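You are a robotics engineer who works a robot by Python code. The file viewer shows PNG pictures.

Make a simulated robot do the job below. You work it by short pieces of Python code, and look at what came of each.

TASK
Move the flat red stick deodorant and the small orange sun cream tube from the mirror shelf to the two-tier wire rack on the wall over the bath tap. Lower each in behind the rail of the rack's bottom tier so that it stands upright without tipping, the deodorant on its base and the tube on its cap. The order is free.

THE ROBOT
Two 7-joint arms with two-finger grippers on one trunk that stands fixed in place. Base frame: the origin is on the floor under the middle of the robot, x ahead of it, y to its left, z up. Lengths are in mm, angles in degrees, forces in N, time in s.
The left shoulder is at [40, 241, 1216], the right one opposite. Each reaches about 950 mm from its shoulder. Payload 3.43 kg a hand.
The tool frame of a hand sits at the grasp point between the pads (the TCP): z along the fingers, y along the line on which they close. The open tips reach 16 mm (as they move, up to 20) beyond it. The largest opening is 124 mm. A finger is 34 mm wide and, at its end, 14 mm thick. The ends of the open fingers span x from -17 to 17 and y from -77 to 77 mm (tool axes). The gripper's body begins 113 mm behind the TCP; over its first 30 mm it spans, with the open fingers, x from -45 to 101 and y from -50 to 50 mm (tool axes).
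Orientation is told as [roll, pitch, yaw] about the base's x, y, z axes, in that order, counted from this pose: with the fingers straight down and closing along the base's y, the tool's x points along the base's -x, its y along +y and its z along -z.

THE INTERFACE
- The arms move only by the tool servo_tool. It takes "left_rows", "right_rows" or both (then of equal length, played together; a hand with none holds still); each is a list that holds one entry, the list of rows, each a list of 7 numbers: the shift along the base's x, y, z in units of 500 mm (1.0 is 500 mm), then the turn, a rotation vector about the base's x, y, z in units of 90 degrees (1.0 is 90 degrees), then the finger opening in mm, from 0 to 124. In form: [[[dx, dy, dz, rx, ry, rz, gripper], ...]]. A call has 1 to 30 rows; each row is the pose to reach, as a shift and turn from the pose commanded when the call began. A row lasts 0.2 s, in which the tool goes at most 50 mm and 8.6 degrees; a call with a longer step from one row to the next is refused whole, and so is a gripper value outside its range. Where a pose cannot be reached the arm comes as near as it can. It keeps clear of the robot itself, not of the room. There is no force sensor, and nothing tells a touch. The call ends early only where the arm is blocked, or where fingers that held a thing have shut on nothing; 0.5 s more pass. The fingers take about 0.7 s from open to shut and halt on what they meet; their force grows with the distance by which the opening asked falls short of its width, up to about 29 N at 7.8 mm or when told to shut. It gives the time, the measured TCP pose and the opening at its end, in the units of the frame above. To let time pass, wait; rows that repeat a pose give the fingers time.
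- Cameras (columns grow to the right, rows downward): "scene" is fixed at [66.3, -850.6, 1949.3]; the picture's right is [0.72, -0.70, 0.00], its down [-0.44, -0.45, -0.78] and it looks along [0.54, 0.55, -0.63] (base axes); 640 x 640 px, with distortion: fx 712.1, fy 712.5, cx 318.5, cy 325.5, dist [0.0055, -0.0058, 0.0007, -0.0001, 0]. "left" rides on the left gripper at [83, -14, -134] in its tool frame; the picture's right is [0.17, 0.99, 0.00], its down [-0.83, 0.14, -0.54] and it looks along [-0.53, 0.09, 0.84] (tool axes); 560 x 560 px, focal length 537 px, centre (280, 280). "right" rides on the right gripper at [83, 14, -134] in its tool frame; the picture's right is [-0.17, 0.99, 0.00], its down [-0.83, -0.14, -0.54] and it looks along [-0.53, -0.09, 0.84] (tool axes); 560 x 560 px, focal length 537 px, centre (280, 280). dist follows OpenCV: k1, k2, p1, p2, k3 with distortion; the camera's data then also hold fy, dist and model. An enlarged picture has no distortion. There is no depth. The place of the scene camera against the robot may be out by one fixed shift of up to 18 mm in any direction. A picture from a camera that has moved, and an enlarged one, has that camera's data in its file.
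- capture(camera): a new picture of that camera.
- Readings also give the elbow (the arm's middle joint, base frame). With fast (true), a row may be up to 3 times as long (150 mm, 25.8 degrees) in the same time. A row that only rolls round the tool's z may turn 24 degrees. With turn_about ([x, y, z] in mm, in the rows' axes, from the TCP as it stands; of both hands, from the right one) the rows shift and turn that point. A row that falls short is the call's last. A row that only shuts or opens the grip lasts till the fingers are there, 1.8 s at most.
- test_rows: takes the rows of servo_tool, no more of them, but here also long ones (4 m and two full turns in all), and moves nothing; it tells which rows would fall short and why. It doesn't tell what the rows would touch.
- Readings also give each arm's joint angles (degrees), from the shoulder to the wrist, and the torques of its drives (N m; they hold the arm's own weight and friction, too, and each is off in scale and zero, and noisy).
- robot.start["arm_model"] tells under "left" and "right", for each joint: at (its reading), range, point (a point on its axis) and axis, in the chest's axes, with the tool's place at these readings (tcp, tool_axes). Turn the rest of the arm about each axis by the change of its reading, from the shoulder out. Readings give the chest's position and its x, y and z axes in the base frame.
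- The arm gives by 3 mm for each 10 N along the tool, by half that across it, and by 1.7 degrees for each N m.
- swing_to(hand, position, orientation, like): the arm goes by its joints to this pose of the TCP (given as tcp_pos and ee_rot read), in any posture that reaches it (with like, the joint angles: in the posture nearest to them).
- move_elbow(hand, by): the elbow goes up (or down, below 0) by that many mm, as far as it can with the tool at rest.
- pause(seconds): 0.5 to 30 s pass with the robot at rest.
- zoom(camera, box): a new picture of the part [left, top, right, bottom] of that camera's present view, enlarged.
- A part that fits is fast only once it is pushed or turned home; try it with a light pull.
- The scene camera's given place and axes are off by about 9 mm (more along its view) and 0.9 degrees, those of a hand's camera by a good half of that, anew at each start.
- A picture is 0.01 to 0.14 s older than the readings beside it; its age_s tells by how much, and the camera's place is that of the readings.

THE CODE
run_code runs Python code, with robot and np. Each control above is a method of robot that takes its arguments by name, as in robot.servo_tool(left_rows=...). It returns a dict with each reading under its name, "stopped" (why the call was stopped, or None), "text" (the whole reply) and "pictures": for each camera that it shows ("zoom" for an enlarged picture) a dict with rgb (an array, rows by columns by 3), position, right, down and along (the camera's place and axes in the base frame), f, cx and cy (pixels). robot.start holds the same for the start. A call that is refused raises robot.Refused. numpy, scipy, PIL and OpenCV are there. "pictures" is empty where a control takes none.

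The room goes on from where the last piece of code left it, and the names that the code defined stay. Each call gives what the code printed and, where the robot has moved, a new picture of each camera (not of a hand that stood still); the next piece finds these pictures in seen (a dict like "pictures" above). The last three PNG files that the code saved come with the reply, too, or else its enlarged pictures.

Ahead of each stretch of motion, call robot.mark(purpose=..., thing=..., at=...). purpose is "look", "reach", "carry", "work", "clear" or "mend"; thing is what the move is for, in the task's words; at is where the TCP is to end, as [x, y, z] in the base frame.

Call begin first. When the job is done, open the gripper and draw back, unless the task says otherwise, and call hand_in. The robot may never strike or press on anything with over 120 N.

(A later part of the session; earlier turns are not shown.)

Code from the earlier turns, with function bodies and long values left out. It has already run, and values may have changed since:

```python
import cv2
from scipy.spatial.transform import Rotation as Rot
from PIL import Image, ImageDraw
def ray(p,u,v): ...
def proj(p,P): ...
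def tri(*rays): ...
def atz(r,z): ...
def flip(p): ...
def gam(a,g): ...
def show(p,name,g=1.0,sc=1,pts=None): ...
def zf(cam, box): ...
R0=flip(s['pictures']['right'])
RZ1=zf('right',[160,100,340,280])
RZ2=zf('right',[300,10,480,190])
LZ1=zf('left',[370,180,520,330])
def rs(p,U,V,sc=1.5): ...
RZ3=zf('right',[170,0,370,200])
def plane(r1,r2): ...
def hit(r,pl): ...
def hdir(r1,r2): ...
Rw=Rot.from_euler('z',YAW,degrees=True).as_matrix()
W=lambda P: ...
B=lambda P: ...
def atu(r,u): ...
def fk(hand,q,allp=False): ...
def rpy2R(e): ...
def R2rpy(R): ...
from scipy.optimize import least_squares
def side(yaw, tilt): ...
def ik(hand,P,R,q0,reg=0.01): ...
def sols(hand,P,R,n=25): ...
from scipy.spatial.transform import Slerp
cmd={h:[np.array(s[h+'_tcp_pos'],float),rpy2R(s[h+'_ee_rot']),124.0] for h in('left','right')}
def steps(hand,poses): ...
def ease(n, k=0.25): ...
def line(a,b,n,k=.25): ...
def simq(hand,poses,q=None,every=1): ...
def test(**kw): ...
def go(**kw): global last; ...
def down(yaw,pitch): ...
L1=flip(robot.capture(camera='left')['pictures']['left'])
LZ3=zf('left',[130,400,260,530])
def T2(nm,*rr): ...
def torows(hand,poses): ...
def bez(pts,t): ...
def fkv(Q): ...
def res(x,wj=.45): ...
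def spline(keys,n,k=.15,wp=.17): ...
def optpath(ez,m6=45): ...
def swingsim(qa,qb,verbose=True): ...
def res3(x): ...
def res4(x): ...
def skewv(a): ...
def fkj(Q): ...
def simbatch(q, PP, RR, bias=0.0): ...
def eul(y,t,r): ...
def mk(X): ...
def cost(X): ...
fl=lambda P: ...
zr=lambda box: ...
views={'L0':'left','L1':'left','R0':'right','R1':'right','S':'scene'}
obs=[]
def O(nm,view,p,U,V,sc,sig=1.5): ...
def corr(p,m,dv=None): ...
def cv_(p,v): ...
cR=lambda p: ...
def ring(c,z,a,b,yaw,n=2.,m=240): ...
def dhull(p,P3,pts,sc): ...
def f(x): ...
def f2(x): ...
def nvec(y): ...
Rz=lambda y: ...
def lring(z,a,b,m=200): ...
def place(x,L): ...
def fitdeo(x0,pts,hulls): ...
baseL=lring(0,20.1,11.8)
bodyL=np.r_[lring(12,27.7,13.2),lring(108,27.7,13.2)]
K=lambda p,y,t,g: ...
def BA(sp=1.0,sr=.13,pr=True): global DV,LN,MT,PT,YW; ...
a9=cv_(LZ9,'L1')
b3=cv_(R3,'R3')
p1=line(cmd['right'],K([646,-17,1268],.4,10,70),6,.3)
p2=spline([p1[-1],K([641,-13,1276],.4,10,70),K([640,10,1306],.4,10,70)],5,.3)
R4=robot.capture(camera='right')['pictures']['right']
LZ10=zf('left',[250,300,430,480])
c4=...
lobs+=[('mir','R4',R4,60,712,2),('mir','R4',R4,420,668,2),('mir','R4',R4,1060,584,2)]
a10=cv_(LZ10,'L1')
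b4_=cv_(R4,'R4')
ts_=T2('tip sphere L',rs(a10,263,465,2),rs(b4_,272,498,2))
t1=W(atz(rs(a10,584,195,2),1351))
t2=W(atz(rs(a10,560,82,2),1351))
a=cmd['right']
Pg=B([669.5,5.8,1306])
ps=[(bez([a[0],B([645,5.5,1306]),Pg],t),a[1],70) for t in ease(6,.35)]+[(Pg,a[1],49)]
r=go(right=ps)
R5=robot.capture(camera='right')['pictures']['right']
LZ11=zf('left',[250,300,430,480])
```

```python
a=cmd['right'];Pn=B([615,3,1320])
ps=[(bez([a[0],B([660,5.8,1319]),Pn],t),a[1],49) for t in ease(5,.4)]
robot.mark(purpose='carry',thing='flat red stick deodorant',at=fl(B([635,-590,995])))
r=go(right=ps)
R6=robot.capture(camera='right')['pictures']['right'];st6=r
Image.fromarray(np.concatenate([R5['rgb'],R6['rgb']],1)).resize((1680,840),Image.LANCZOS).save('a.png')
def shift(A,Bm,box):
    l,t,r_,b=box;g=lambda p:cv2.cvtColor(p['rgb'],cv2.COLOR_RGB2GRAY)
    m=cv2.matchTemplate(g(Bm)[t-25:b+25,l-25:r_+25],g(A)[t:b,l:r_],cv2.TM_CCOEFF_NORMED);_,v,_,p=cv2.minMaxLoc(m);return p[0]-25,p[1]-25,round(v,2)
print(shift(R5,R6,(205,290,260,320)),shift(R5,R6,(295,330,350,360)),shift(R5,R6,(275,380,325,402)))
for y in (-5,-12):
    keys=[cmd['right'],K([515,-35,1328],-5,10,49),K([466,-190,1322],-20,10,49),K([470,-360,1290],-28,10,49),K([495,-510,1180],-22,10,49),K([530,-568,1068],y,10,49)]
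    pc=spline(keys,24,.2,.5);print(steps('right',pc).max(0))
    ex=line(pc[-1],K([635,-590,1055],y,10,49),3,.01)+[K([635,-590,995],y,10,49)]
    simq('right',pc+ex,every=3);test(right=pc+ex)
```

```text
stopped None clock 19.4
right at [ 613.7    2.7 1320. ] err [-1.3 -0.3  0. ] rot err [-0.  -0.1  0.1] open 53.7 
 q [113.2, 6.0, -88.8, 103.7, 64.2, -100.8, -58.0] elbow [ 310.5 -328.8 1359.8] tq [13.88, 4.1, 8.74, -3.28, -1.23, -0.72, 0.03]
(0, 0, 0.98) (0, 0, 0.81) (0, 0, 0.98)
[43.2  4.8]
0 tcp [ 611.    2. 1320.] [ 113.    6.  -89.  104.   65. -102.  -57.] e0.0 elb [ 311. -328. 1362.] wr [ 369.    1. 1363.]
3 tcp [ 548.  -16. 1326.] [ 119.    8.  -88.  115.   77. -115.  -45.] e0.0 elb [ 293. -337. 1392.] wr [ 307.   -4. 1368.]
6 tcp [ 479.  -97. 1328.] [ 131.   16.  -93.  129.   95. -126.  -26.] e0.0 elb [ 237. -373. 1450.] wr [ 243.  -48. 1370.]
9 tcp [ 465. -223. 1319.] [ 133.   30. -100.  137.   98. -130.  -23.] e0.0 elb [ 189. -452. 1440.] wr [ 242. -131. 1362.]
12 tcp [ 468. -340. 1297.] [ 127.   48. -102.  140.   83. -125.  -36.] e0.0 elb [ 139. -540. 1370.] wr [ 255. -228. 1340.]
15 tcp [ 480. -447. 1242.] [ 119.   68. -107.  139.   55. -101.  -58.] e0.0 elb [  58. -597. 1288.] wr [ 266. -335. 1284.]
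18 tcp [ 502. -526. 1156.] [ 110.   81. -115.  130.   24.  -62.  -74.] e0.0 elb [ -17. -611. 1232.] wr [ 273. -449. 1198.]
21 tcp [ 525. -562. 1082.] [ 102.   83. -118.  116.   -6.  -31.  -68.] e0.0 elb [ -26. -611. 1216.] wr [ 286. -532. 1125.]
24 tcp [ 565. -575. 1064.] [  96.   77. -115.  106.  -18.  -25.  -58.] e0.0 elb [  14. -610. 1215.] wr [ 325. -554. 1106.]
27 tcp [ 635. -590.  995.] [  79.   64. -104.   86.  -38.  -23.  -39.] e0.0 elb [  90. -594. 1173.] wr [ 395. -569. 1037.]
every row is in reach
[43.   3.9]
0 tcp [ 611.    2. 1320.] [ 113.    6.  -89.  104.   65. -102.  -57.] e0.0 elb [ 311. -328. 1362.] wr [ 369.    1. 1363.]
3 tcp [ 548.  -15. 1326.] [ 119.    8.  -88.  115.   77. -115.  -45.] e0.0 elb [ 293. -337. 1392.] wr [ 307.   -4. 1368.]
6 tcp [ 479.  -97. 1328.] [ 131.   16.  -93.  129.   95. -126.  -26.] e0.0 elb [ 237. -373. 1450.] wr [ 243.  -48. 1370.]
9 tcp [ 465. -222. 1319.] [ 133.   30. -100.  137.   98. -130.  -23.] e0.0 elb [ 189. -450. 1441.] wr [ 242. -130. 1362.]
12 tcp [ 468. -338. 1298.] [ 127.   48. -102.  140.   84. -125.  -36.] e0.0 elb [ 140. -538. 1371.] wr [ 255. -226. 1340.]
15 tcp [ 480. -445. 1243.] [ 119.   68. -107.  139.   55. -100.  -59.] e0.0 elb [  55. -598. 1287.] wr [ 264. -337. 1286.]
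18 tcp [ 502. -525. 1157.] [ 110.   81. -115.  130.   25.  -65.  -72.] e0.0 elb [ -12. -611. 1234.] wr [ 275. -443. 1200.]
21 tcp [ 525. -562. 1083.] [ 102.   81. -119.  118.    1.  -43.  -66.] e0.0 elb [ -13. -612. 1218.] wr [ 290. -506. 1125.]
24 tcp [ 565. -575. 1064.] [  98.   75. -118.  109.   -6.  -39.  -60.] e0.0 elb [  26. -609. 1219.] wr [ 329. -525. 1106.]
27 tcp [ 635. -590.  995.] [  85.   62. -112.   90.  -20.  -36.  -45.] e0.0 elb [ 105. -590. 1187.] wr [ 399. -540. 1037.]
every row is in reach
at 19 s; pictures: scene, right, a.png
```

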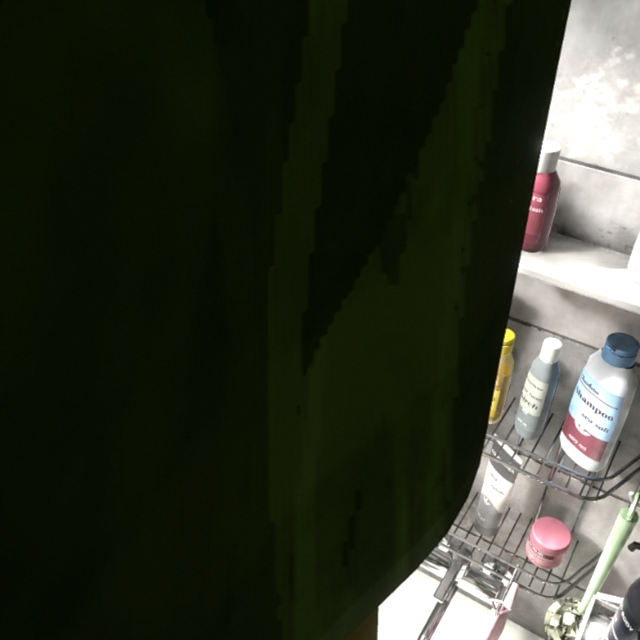

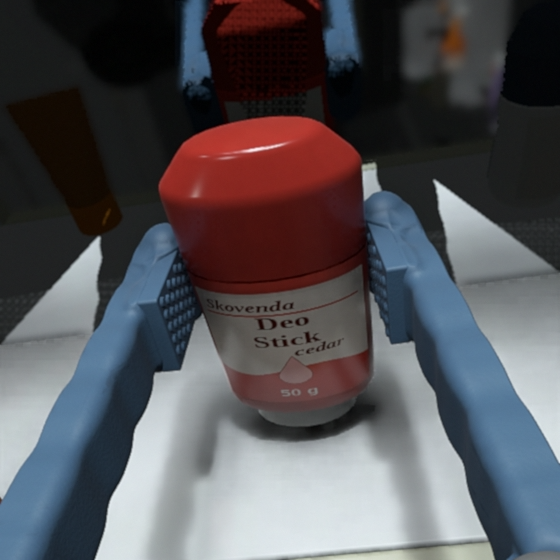

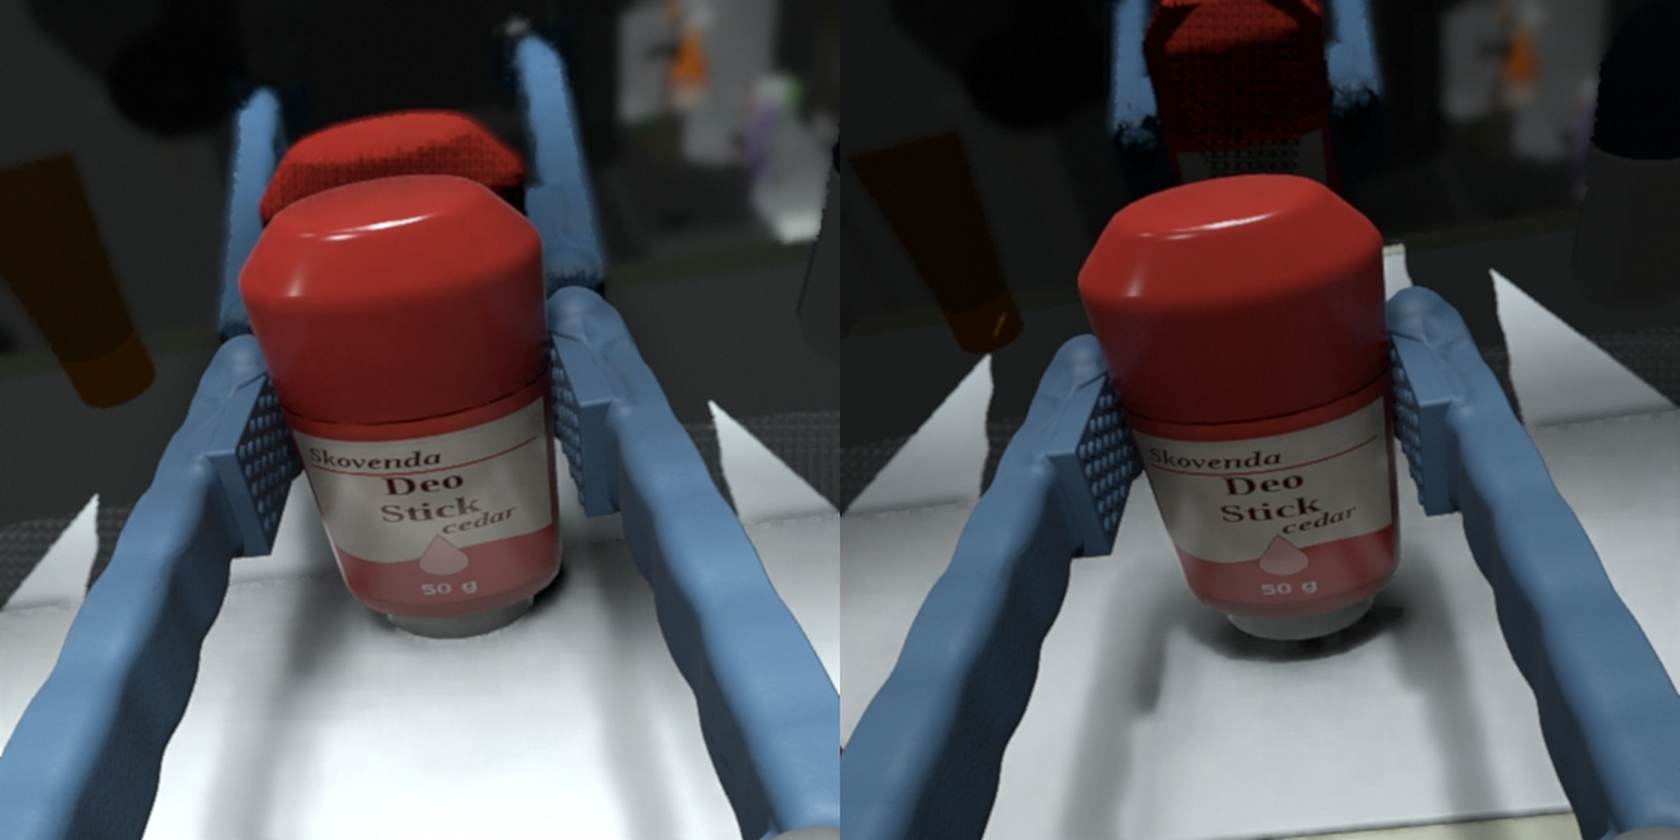

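```python
hb=W(atu(rs(cv_(LZ1,'L0'),605,125),549.4));print('handle base',hb)
for U,V in((168,255),(160,205),(120,100),(75,15)): print(W(hit(rs(cv_(R0,'R0'),U,V,2),(Rw[:,1],hb[1]))))
hl=W(atu(rs(cv_(L1,'L1'),128,1021,2),548));print('left handle base',hl)
for U,V in((100,1022),(78,900),(85,795)): print(W(hit(rs(cv_(L1,'L1'),U,V,2),(Rw[:,1],hl[1]))))
keys=[cmd['right'],K([512,-35,1330],-5,10,49),K([458,-190,1326],-21,10,49),K([464,-355,1294],-29,10,49),K([492,-505,1185],-23,10,49),K([530,-560,1072],-8,10,49)]
pc=spline(keys,24,.2,.5);print(steps('right',pc).max(0))
tt=robot.test_rows(right_rows=torows('right',pc))['text'];print(tt)
if 'every row is in reach' in tt:
    r=go(right=pc)
    R7=robot.capture(camera='right')['pictures']['right'];st7=r
    print(shift(R5,R7,(205,290,260,320)),shift(R5,R7,(275,380,325,402)))
    show(R7,'a.png',.7,2)
```

```text
handle base [ 549.4 -254.  1263.8]
[ 531.4 -254.  1275.4]
[ 509.4 -254.  1314.7]
[ 508.7 -254.  1357.1]
[ 528.  -254.  1376.4]
left handle base [ 548.   231.4 1258.5]
[ 527.   231.4 1286.9]
[ 529.6  231.4 1347.2]
[ 548.5  231.4 1376.6]
[42.8  4.2]
every row is in reach
stopped None clock 24.6
right at [ 529.7 -559.1 1072.4] err [-0.3  0.9  0.4] rot err [-0.2  0.  -0.2] open 53.7 
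 q [95.6, 81.7, -113.1, 115.3, -6.8, -34.0, -66.1] elbow [ -15.8 -611.5 1207.9] tq [8.22, -0.51, 9.67, -0.47, -0.56, -0.47, -0.1]
(0, 0, 0.9) (0, 0, 0.78)
at 25 s; pictures: scene, right, a.png
```

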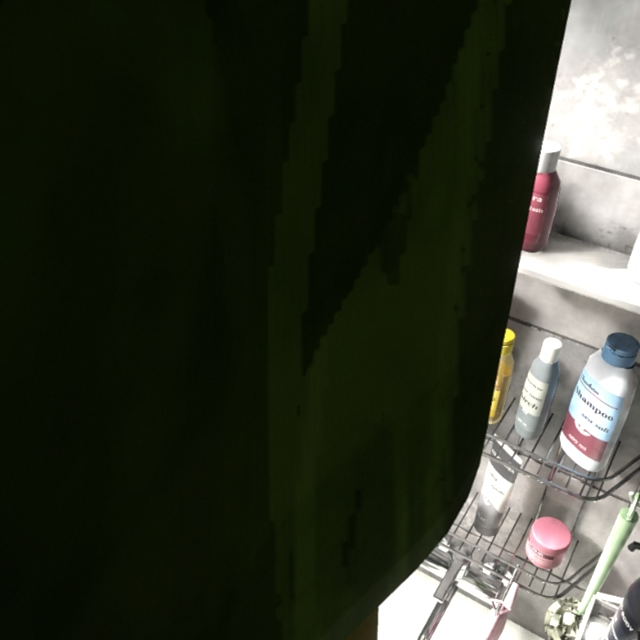

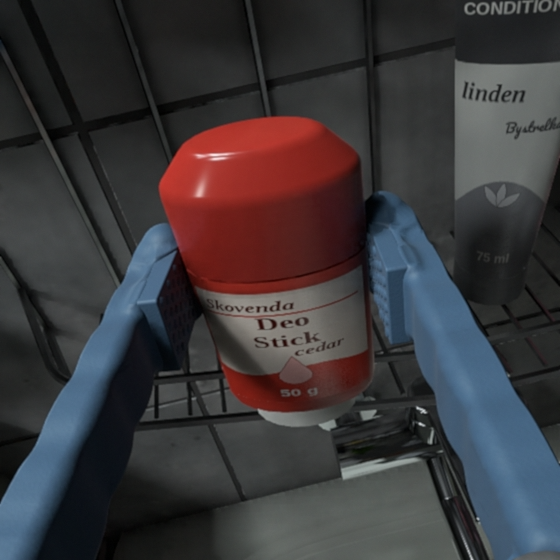

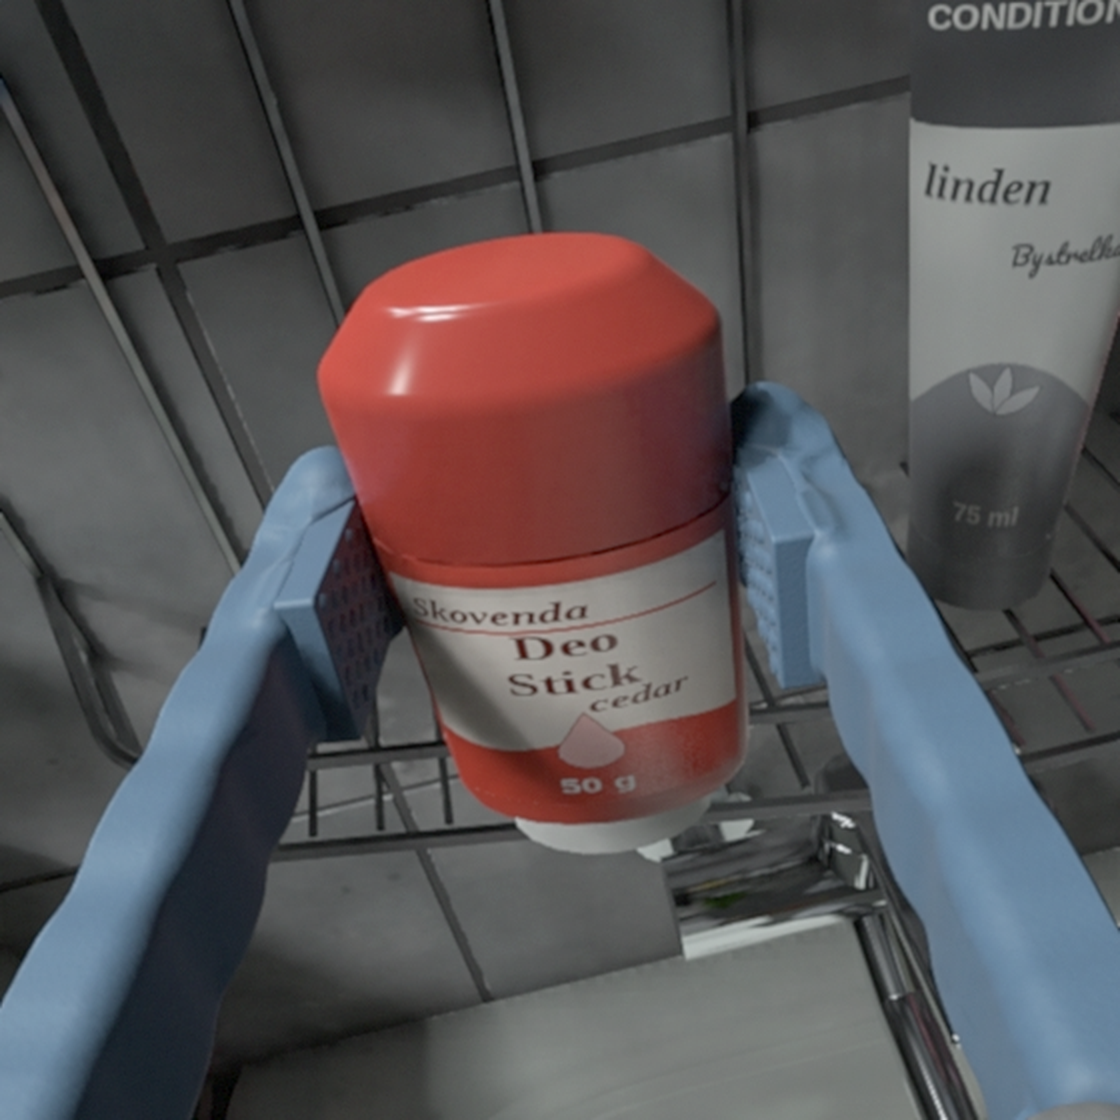

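```python
RZ8=zr([110,330,270,490]);show(RZ8,'a.png',.6,1.5)
RZ9=zr([340,210,560,430]);show(RZ9,'b.png',.6,2)
show(RZ1,'c.png',.55,2)
c7=cR(R7)
for U,V in((313,835),(381,829),(449,823),(808,786),(1019,752),(1090,729),(903,465),(204,630)):
    print((U,V),W(atz(rs(c7,U,V,2),913)),W(atz(rs(c7,U,V,2),933)))
```

```text
(313, 835) [ 611.6 -470.7  913. ] [ 596.6 -477.2  933. ]
(381, 829) [ 607.9 -491.8  913. ] [ 593.2 -496.8  933. ]
(449, 823) [ 604.4 -512.7  913. ] [ 589.9 -516.1  933. ]
(808, 786) [ 588.  -618.7  913. ] [ 574.8 -614.2  933. ]
(1019, 752) [ 582.8 -679.8  913. ] [ 570.  -670.7  933. ]
(1090, 729) [ 584.8 -702.1  913. ] [ 571.8 -691.4  933. ]
(903, 465) [ 717.1 -700.6  913. ] [ 694.2 -690.   933. ]
(204, 630) [ 715.5 -427.7  913. ] [ 692.8 -437.4  933. ]
at 25 s; pictures: a.png, b.png, c.png
```

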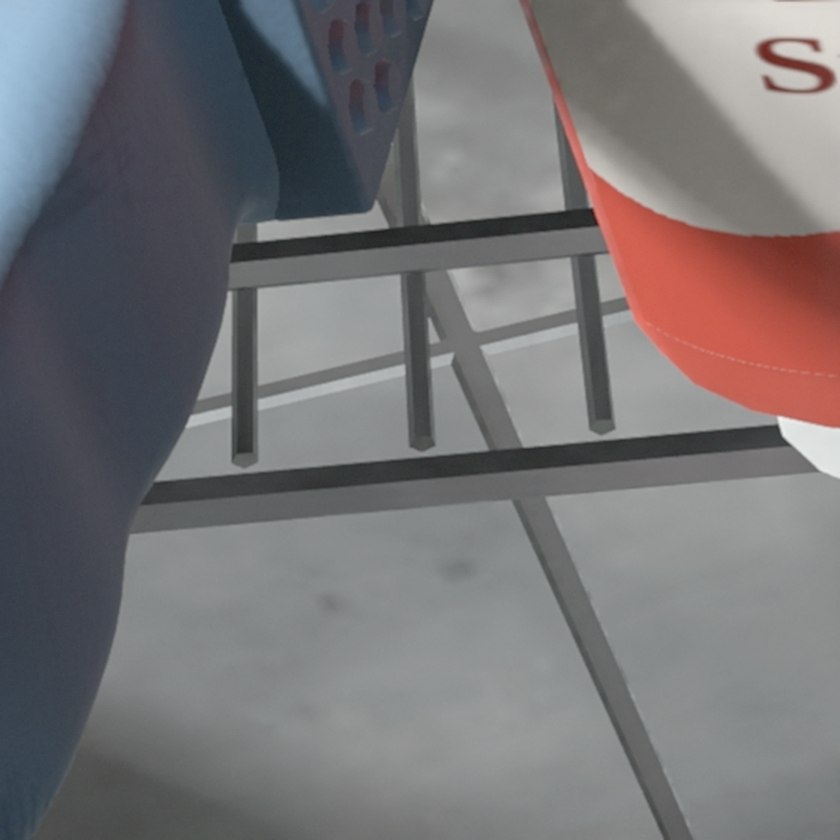

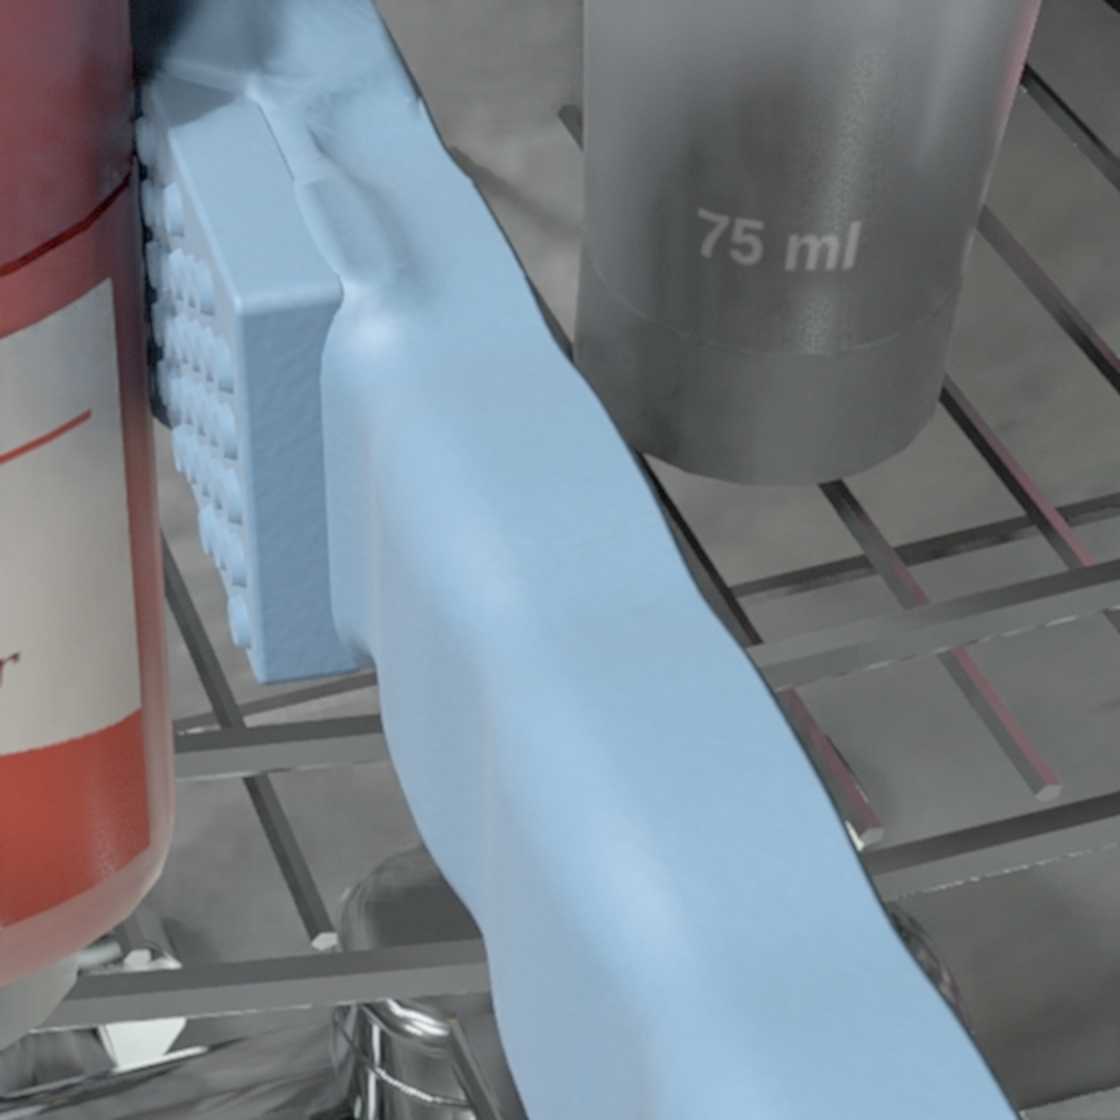

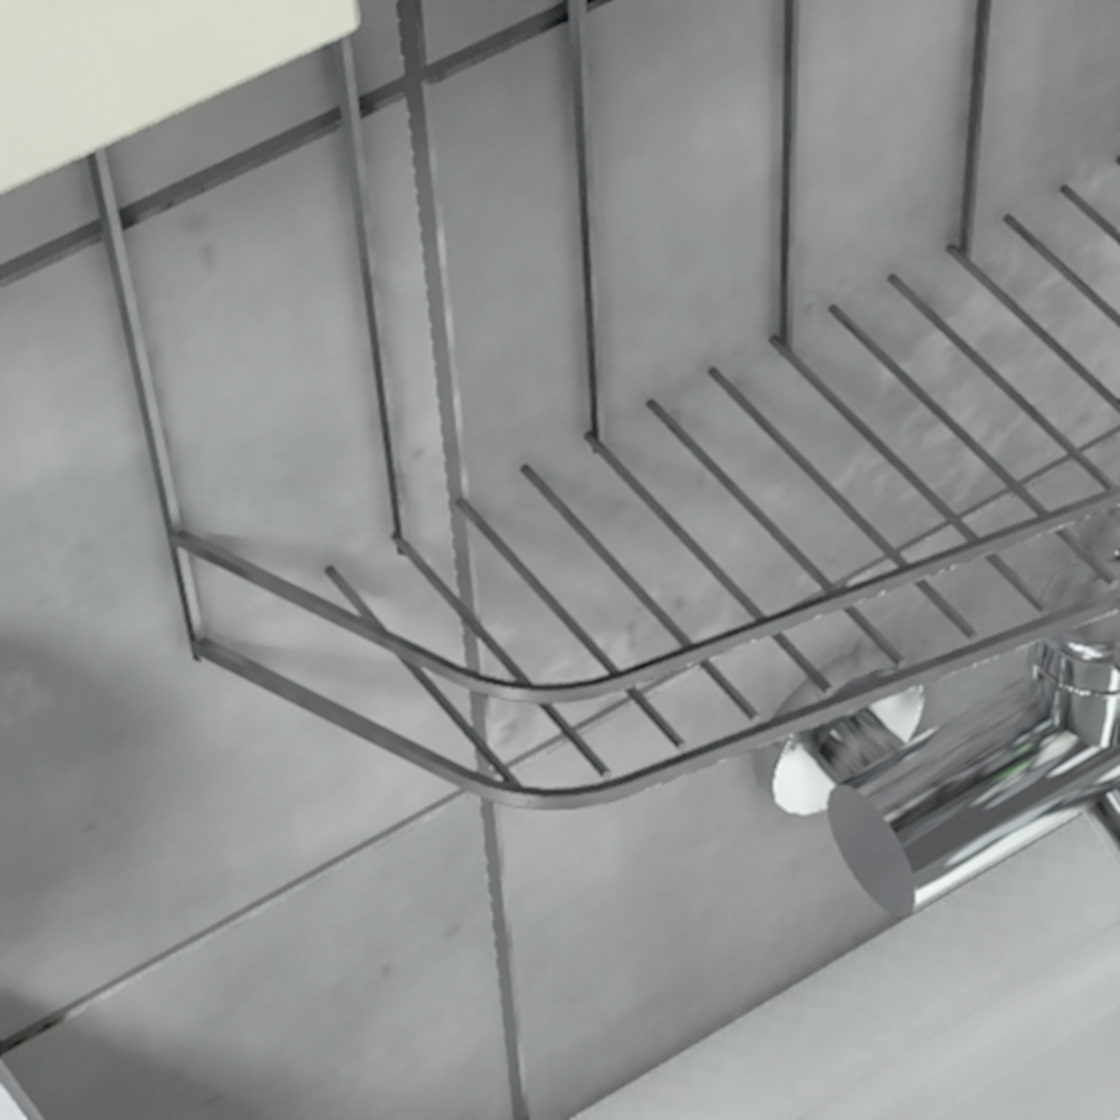

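```python
views['R7']='right'
for nm,a,b in [('w3f',(681,744),(245,460)),('w4f',(753,716),(422,443)),('w5f',(827,688),(602,427))]:
    O(nm,'R0',RZ1,*a,2,3);O(nm,'R7',RZ8,*b,1.5,2)
O('w9f','R0',RZ1,1110,581,2,3);O('w9f','R7',RZ9,138,957,2,2)
O('tile2','R0',RZ1,414,82,2,4);O('tile2','R7',R7,162,255,2,2)
O('tile','R7',RZ8,462,346,1.5,4)
O('leafb','R0',RZ2,324,504,1.5,2);O('leafb','R7',R7,997,414,2,1.5)
O('ml','R0',RZ2,337,574,1.5,2);O('ml','R7',RZ9,857,223,2,3)
O('tapend','R0',RZ1,908,912,2,8);O('tapend','R7',R7,686,957,2,6)
BA(pr=False)
for k in('w1','w2','w3','w3f','w4f','w5f','w9f','tile','tile2','leafb','ml','railBL','flBL','cTL','cTR','tapend'): print(k,W(PT[k]))
zfl=np.mean([PT[k][2] for k in('w3f','w4f','w5f','w9f')]);print(zfl)
z1=cv_(RZ1,'R0');z8=cv_(RZ8,'R7');z9=cv_(RZ9,'R7');z3=cv_(RZ3,'R0')
for nm,U,V in [('w1b',247,426),('w3b',345,376),('w4b',393,350),('w5b',442,326),('w6b',488,301),('w7b',534,277),('w8b',580,254),('w9b',624,230),('w10b',668,207),('w6f',673,495),('w7f',728,475),('w8f',780,456)]:
    print(nm,W(atz(rs(z1,U,V),zfl)))
print('w10f',W(atz(rs(z9,325,940,2),zfl)),'w13f',W(atz(rs(z9,871,834,2),zfl)))
plr=plane(rs(z1,680,660,2),rs(z1,1100,495,2))
print('rail top',W(hit(rs(z8,400,236),plr)),W(hit(rs(z9,250,737,2),plr)))
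print('low rail',W(atz(rs(z9,100,982,2),zfl+3)),W(atz(rs(z8,500,460),zfl+3)))
```

```text
chi2 165.59418261424656 110 pad [ 12.2   0.1 -19.3  -2.2] yaw 13.45782651131369 {'door': array([ 551.4, 1218.9]), 'mir': array([ 689.3, 1233.8]), 'shelf': array([ 567.3, 1233.6])}
left [2.148, 3.525, 3.745, -0.143, 0.041, 0.062, 0.002]
right [1.07, -2.597, -3.552, 0.053, -0.058, -0.29, -0.001]
scene [0.494, 1.206, 0.758, 0.302, 0.258, -0.548, 0.001]
L0 [0.55, 0.87, -0.01, -0.06, 0.06, -0.04]
L1 [-0.3, -0.44, 0.19, 0.04, -0.05, 0.05]
R0 [0.03, 0.65, -0.06, -0.4, 0.02, -0.02]
R1 [-0.48, -0.73, -0.02, 0.04, -0.0, -0.16]
S [0.01, 0.02, 0.01, 0.01, 0.01, -0.01]
R2 [-1.14, -0.04, 0.14, 0.06, -0.09, -0.01]
R3 [0.81, 0.39, -0.29, 0.04, 0.02, 0.16]
R4 [0.04, 0.13, -0.11, -0.03, 0.0, 0.02]
R7 [-0.02, -0.15, -0.01, 0.0, 0.01, -0.04]
w1 [ 699.9 -436.1  926.1]
w2 [ 699.5 -456.   925.9]
w3 [ 700.1 -476.   926.2]
w3f [ 600.  -476.1  928.1]
w4f [ 597.1 -495.8  927.7]
w5f [ 593.4 -515.8  928.1]
w9f [ 580.6 -595.4  927.6]
tile [ 699.3 -474.8  811.8]
tile2 [ 700.9 -475.6 1062.5]
leafb [ 624.6 -682.7 1003.9]
ml [ 618.9 -689.2  974.2]
railBL [ 698.3 -396.8  964.1]
flBL [ 698.1 -396.   924.7]
cTL [ 663.  -672.2 1123.6]
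cTR [ 632.1 -726.8 1126.4]
tapend [ 633.4 -580.2  737.9]
927.8883791420932
w1b [ 698.5 -435.5  927.9]
w3b [ 698.5 -475.   927.9]
w4b [ 699.  -495.1  927.9]
w5b [ 698.6 -515.3  927.9]
w6b [ 699.2 -535.2  927.9]
w7b [ 699.4 -555.1  927.9]
w8b [ 699.2 -575.   927.9]
w9b [ 699.8 -594.9  927.9]
w10b [ 700.  -614.8  927.9]
w6f [ 590.7 -535.6  927.9]
w7f [ 587.1 -555.8  927.9]
w8f [ 583.6 -575.2  927.9]
w10f [ 577.1 -615.1  927.9] w13f [ 574.2 -674.7  927.9]
rail top [ 543.  -519.  1025.8] [ 570.5 -605.6  973.8]
low rail [ 576.5 -590.1  930.9] [ 590.3 -504.9  930.9]
at 25 s; pictures: none, as the robot has not moved
```

```python
a=cmd['right'];Re=side(-5,10);sl=Slerp([0,1],Rot.from_matrix([a[1],Re]))
ps=[(bez([a[0],B([610,-582,1072]),B([626,-584.5,1068]),B([626,-584.5,1013])],t),sl(min(1,t*1.5)).as_matrix(),49) for t in ease(10,.3)]
for p in ps: print(W(p[0])+[7.5,0,-72])
print(steps('right',ps).max(0))
tt=robot.test_rows(right_rows=torows('right',ps))['text'];print(tt)
if 'every row is in reach' in tt:
    r=go(right=ps)
    R8=robot.capture(camera='right')['pictures']['right'];st8=r
    print(shift(R5,R8,(205,290,260,320)),shift(R5,R8,(275,380,325,402)))
    show(R8,'a.png',.6,2)
    RZ10=zr([150,300,450,560]);show(RZ10,'b.png',.6,2)
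```

```text
[ 543.1 -561.5 1000. ]
[ 558.7 -565.8  999.9]
[ 580.6 -571.6  999. ]
[ 600.9 -576.9  996.3]
[ 615.5 -580.5  991.1]
[ 625.2 -582.8  982.6]
[ 630.8 -584.   969.8]
[ 633.  -584.4  955.4]
[ 633.5 -584.5  944.8]
[ 633.5 -584.5  941. ]
[22.7  0.6]
every row is in reach
stopped None clock 27.0
right at [ 626.  -582.3 1013. ] err [0.  2.2 0. ] rot err [-0.1  0.  -0.1] open 53.7 
 q [78.5, 66.6, -100.2, 90.9, -28.6, -23.2, -50.3] elbow [  76.3 -599.5 1176.1] tq [12.11, 3.15, 9.82, -0.79, -0.4, -0.84, -0.04]
(0, 0, 0.82) (0, 0, 0.4)
at 27 s; pictures: scene, right, a.png, b.png
```

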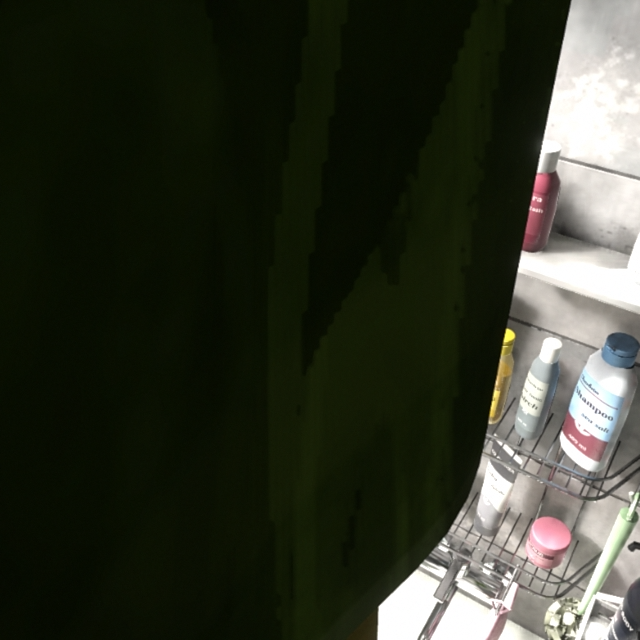

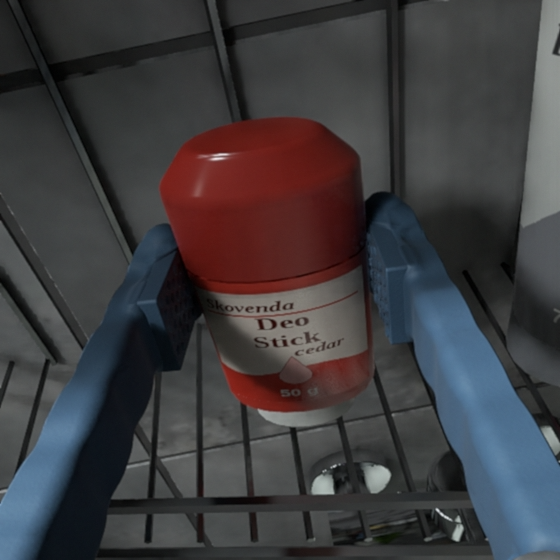

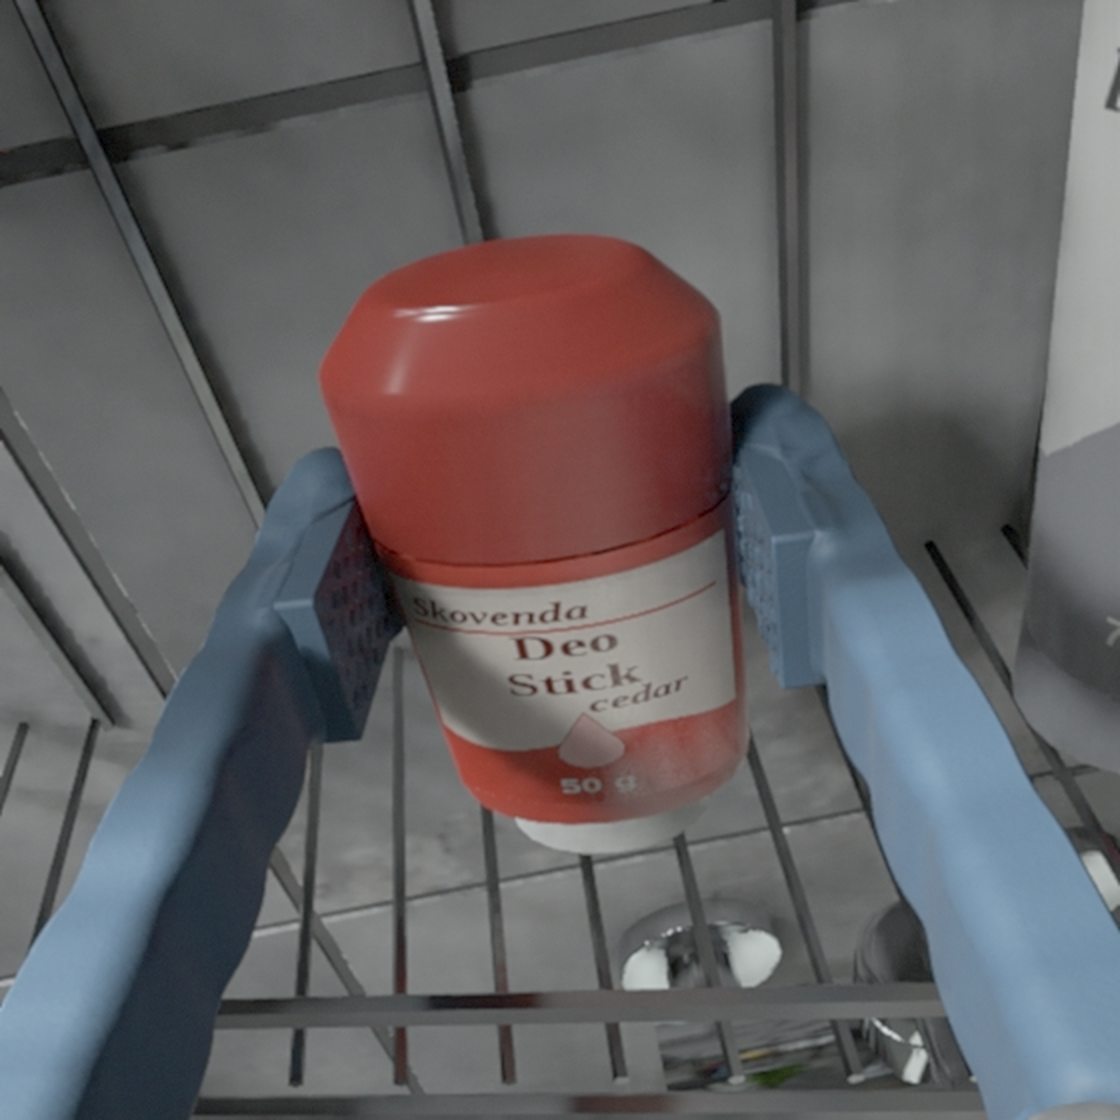

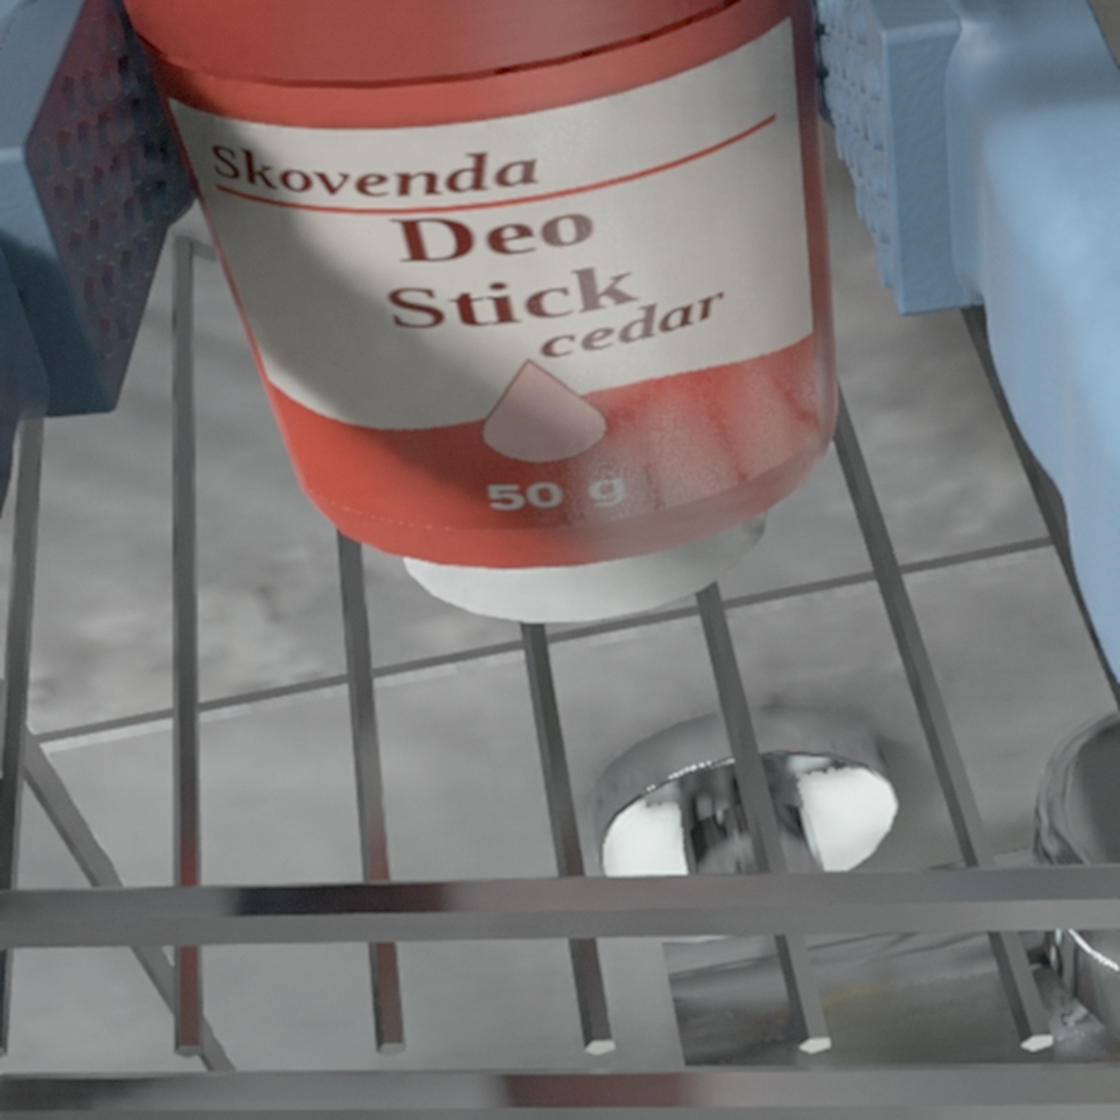

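```python
views['R8']='right'
O('w5f','R8',R8,296,1084,2,1.5)
for nm,a in [('w6f',(189,1052)),('w7f',(390,1049)),('w8f',(600,1047)),('w9f',(816,1045)),('w10f',(1037,1043))]: O(nm,'R8',RZ10,*a,2,2)
O('w10f','R7',RZ9,325,940,2,2)
for nm,a in [('w6f',(898,660)),('w7f',(972,634)),('w8f',(1041,607))]: O(nm,'R0',RZ1,*a,2,3)
O('w1','R8',R8,24,725,2,2);O('w2','R8',R8,96,720,2,3)
O('w12b','R8',R8,929,543,2,2);O('w12b','R0',RZ1,756,162,1.5,3)
O('w13b','R8',R8,1006,528,2,2);O('w13b','R0',RZ1,797,141,1.5,3)
print(W(atz(rs(cR(R8),929,543,2),927.9)))
```

```text
[ 700.6 -673.9  927.9]
at 27 s; pictures: none, as the robot has not moved
```

```python
obs[:]=[o for o in obs if o[0] not in('w12b','w13b')]
O('w13b','R8',R8,929,543,2,2);O('w13b','R0',RZ1,797,141,1.5,3)
BA(pr=False)
for k in('w1','w2','w13b','w3f','w4f','w5f','w6f','w7f','w8f','w9f','w10f'): print(k,W(PT[k]))
c8=cv_(R8,'R8');z10=cv_(RZ10,'R8')
xd=fitdeo(np.array([633,-584,941,-5,0,0.]),[('TL',z10,169,98,2),('TR',z10,790,17,2),('lineL',z10,217,187,2),('lineR',z10,776,117,2),('drop',z10,529,361,2),('BR',z10,812,332,2)],[(baseL,z10,[(412,577),(460,608),(540,623),(630,614),(700,590),(758,545)],2),(bodyL,c8,[(320,385),(722,335),(749,745),(463,780)],2)])
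c5=cR(R5)
x5=fitdeo(np.array([674,7,1234,0,0,0.]),[('TL',c5,391,574,2),('TR',c5,724,529,2),('lineL',c5,416,621,2),('lineR',c5,716,582,2),('drop',c5,584,712,2)],[(baseL,c5,[(522,828),(560,848),(600,852),(660,840),(705,812)],2),(bodyL,c5,[(319,385),(722,335),(749,745),(463,780)],2)])
print('rail',W(hit(rs(z10,300,900,2),plane(rs(cv_(RZ1,'R0'),680,664,2),rs(cv_(RZ1,'R0'),1100,499,2)))), W(atu(rs(z10,560,893,2),581)))
```

```text
chi2 169.89647762235353 123 pad [ 12.1   0.1 -19.4  -2.2] yaw 13.445754280913036 {'door': array([ 551. , 1219.2]), 'mir': array([ 689.2, 1233.8]), 'shelf': array([ 567.3, 1233.6])}
left [2.093, 3.573, 3.668, -0.142, 0.048, 0.071, 0.002]
right [1.068, -2.544, -3.591, 0.055, -0.057, -0.284, -0.001]
scene [0.477, 1.185, 0.736, 0.306, 0.254, -0.544, 0.001]
L0 [0.55, 0.91, -0.01, -0.06, 0.06, -0.04]
L1 [-0.3, -0.46, 0.19, 0.04, -0.05, 0.05]
R0 [-0.02, 0.67, -0.13, -0.41, 0.02, -0.02]
R1 [-0.46, -0.73, -0.01, 0.04, -0.0, -0.16]
S [0.01, 0.02, 0.01, 0.01, 0.01, -0.01]
R2 [-1.11, -0.05, 0.14, 0.06, -0.09, -0.01]
R3 [0.8, 0.39, -0.29, 0.04, 0.02, 0.16]
R4 [0.04, 0.12, -0.11, -0.02, 0.0, 0.02]
R7 [0.17, -0.18, 0.28, 0.01, 0.02, -0.03]
R8 [-0.16, 0.01, -0.22, -0.0, -0.02, -0.0]
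w1 [ 699.5 -435.8  927. ]
w2 [ 698.3 -455.2  926.7]
w13b [ 699.  -673.1  929.3]
w3f [ 600.5 -476.3  927.6]
w4f [ 597.5 -496.   927.1]
w5f [ 594.3 -515.9  927. ]
w6f [ 590.7 -535.9  927.3]
w7f [ 587.2 -555.8  928. ]
w8f [ 584.  -575.7  927.5]
w9f [ 580.7 -595.6  927.4]
w10f [ 577.3 -615.4  927.6]
deo pose [ 632.  -583.2  941.8   -5.2    0.3    0.6] rms 0.85
deo pose [ 674.4    7.2 1235.8    0.7    0.2   -0.1] rms 0.59
rail [ 587.5 -554.2  959.8] [ 581.  -576.7  965.8]
at 27 s; pictures: none, as the robot has not moved
```

```python
ps=line(cmd['right'],K([626,-586.7,1000],-5,9.6,49),4,.4)
robot.mark(purpose='carry',thing='flat red stick deodorant',at=fl(ps[-1][0]))
r=go(right=ps)
R9=robot.capture(camera='right')['pictures']['right'];st9=r
RZ11=zr([150,300,450,560]);show(RZ11,'b.png',.6,2)
print(shift(RZ10,RZ11,(100,60,280,110)),shift(RZ10,RZ11,(230,170,320,260)))
```

```text
stopped None clock 28.2
right at [ 625.5 -585.2 1000. ] err [-0.5  1.5  0. ] rot err [ 0.2  0.1 -0.1] open 53.7 
 q [76.6, 65.9, -99.9, 89.2, -34.8, -23.6, -43.9] elbow [  78.2 -594.4 1167.1] tq [12.71, 3.54, 9.28, -0.8, -0.3, -0.77, -0.09]
(0, 0, 1.0) (0, 0, 0.98)
at 28 s; pictures: scene, right, b.png
```

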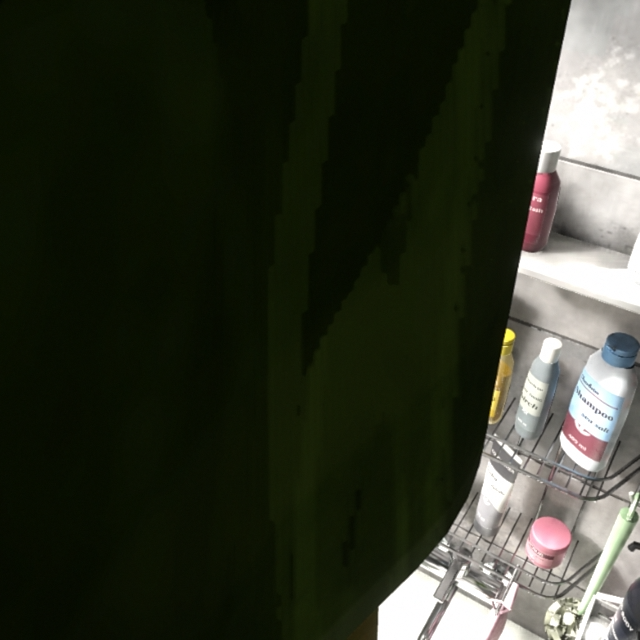

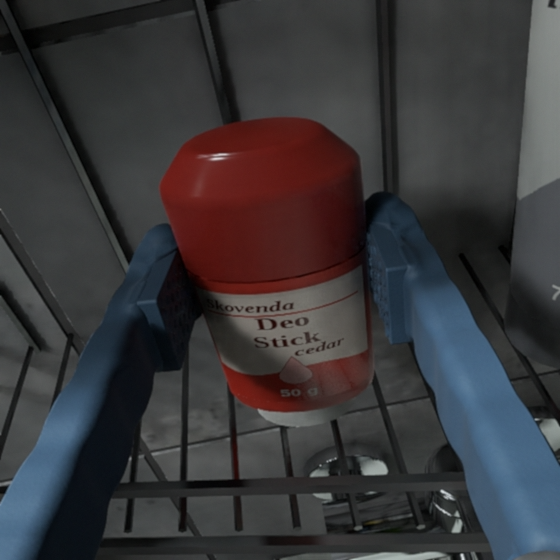

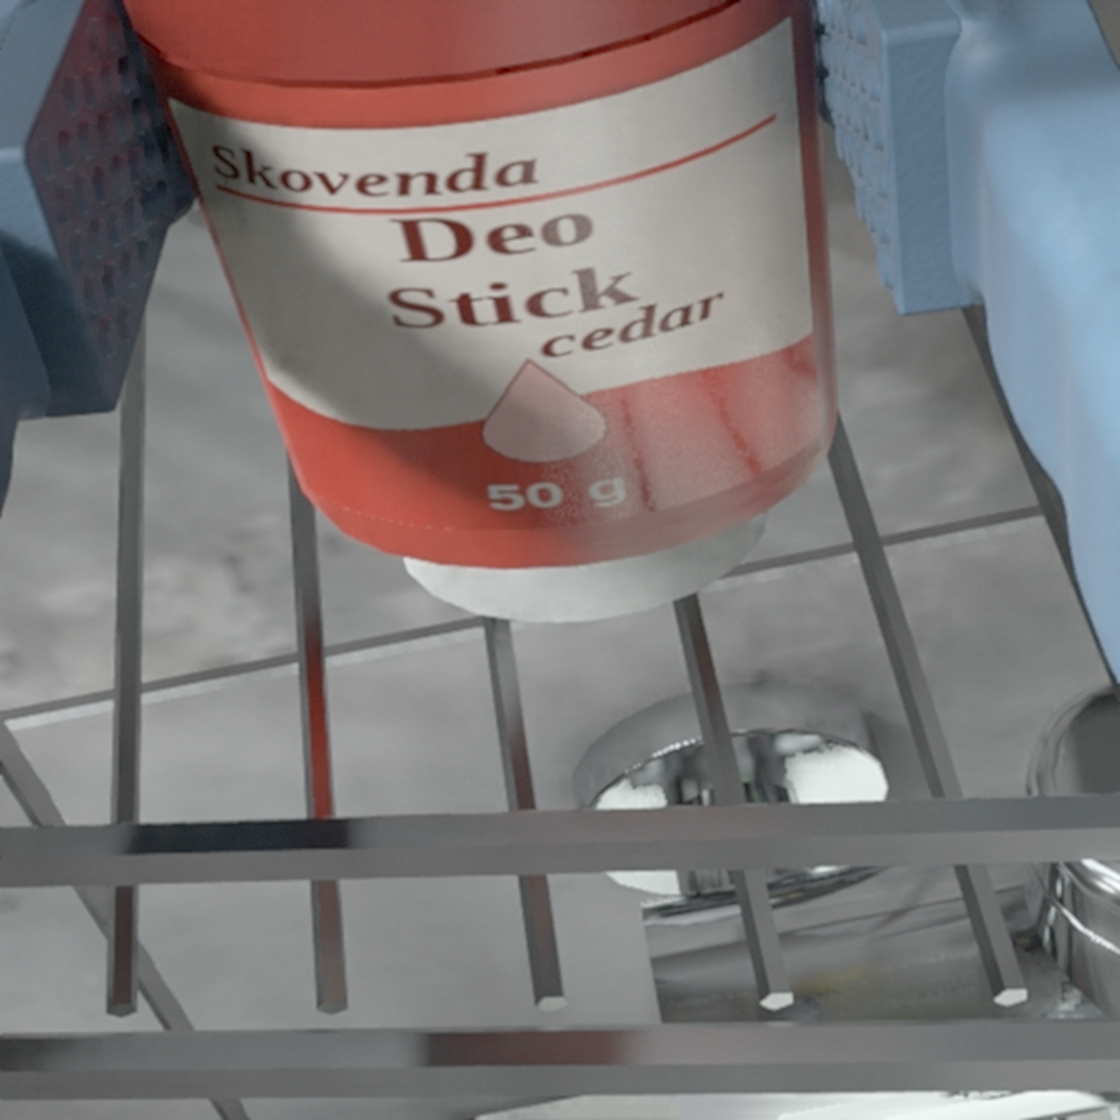

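```python
a=cmd['right']
robot.mark(purpose='clear',thing='flat red stick deodorant',at=fl(B([530,-575,1030])))
r=go(right=[(a[0],a[1],57),(a[0],a[1],70)])
RZ12=zr([150,300,450,560]);show(RZ12,'b.png',.6,2)
print(shift(RZ10,RZ12,(100,60,280,110)),shift(RZ10,RZ12,(230,170,320,260)))
LZ12=zf('left',[130,400,260,530]);show(LZ12,'c.png',1,1.5)
a3=cv_(LZ3,'L1');zb=1233.9
x0=np.array([590,130,15.]);o_=least_squares(lambda d:f2(x0+d-1),np.ones(3),diff_step=1e-2);tub=x0+o_.x-1;print('tube',tub,np.std(o_.fun))
for zz in range(1320,1330,2):
    a_=W(atz(rs(a3,238,101),zz));b_=W(atz(rs(a3,582,173),zz));print(zz,(a_+b_)/2,np.linalg.norm(a_-b_).round(1),np.degrees(np.arctan2(-(a_-b_)[0],(a_-b_)[1])).round(1))
print('left side panel',W(atz(rs(cv_(L1,'L1'),193,1024,2),zb)))
```

```text
stopped None clock 29.7
right at [ 625.5 -585.2 1000.2] err [-0.5  1.5  0.2] rot err [ 0.2 -0.1 -0. ] open 69.6 
 q [76.6, 65.9, -99.9, 89.2, -34.8, -23.6, -44.0] elbow [  77.4 -596.8 1170.1] tq [11.81, 3.78, 9.16, -0.71, -0.32, -0.73, -0.02]
(-3, 4, 0.86) (-1, 4, 0.96)
tube [582.8 134.9  15.2] 1.216822680603113
1320 [ 587.7  135.4 1320. ] 44.5 -13.1
1322 [ 585.8  135.2 1322. ] 44.2 -13.1
1324 [ 583.8  135.  1324. ] 43.9 -13.1
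1326 [ 581.9  134.8 1326. ] 43.7 -13.1
1328 [ 579.9  134.5 1328. ] 43.4 -13.1
left side panel [ 565.1  213.1 1233.9]
at 30 s; pictures: scene, right, b.png, c.png
```

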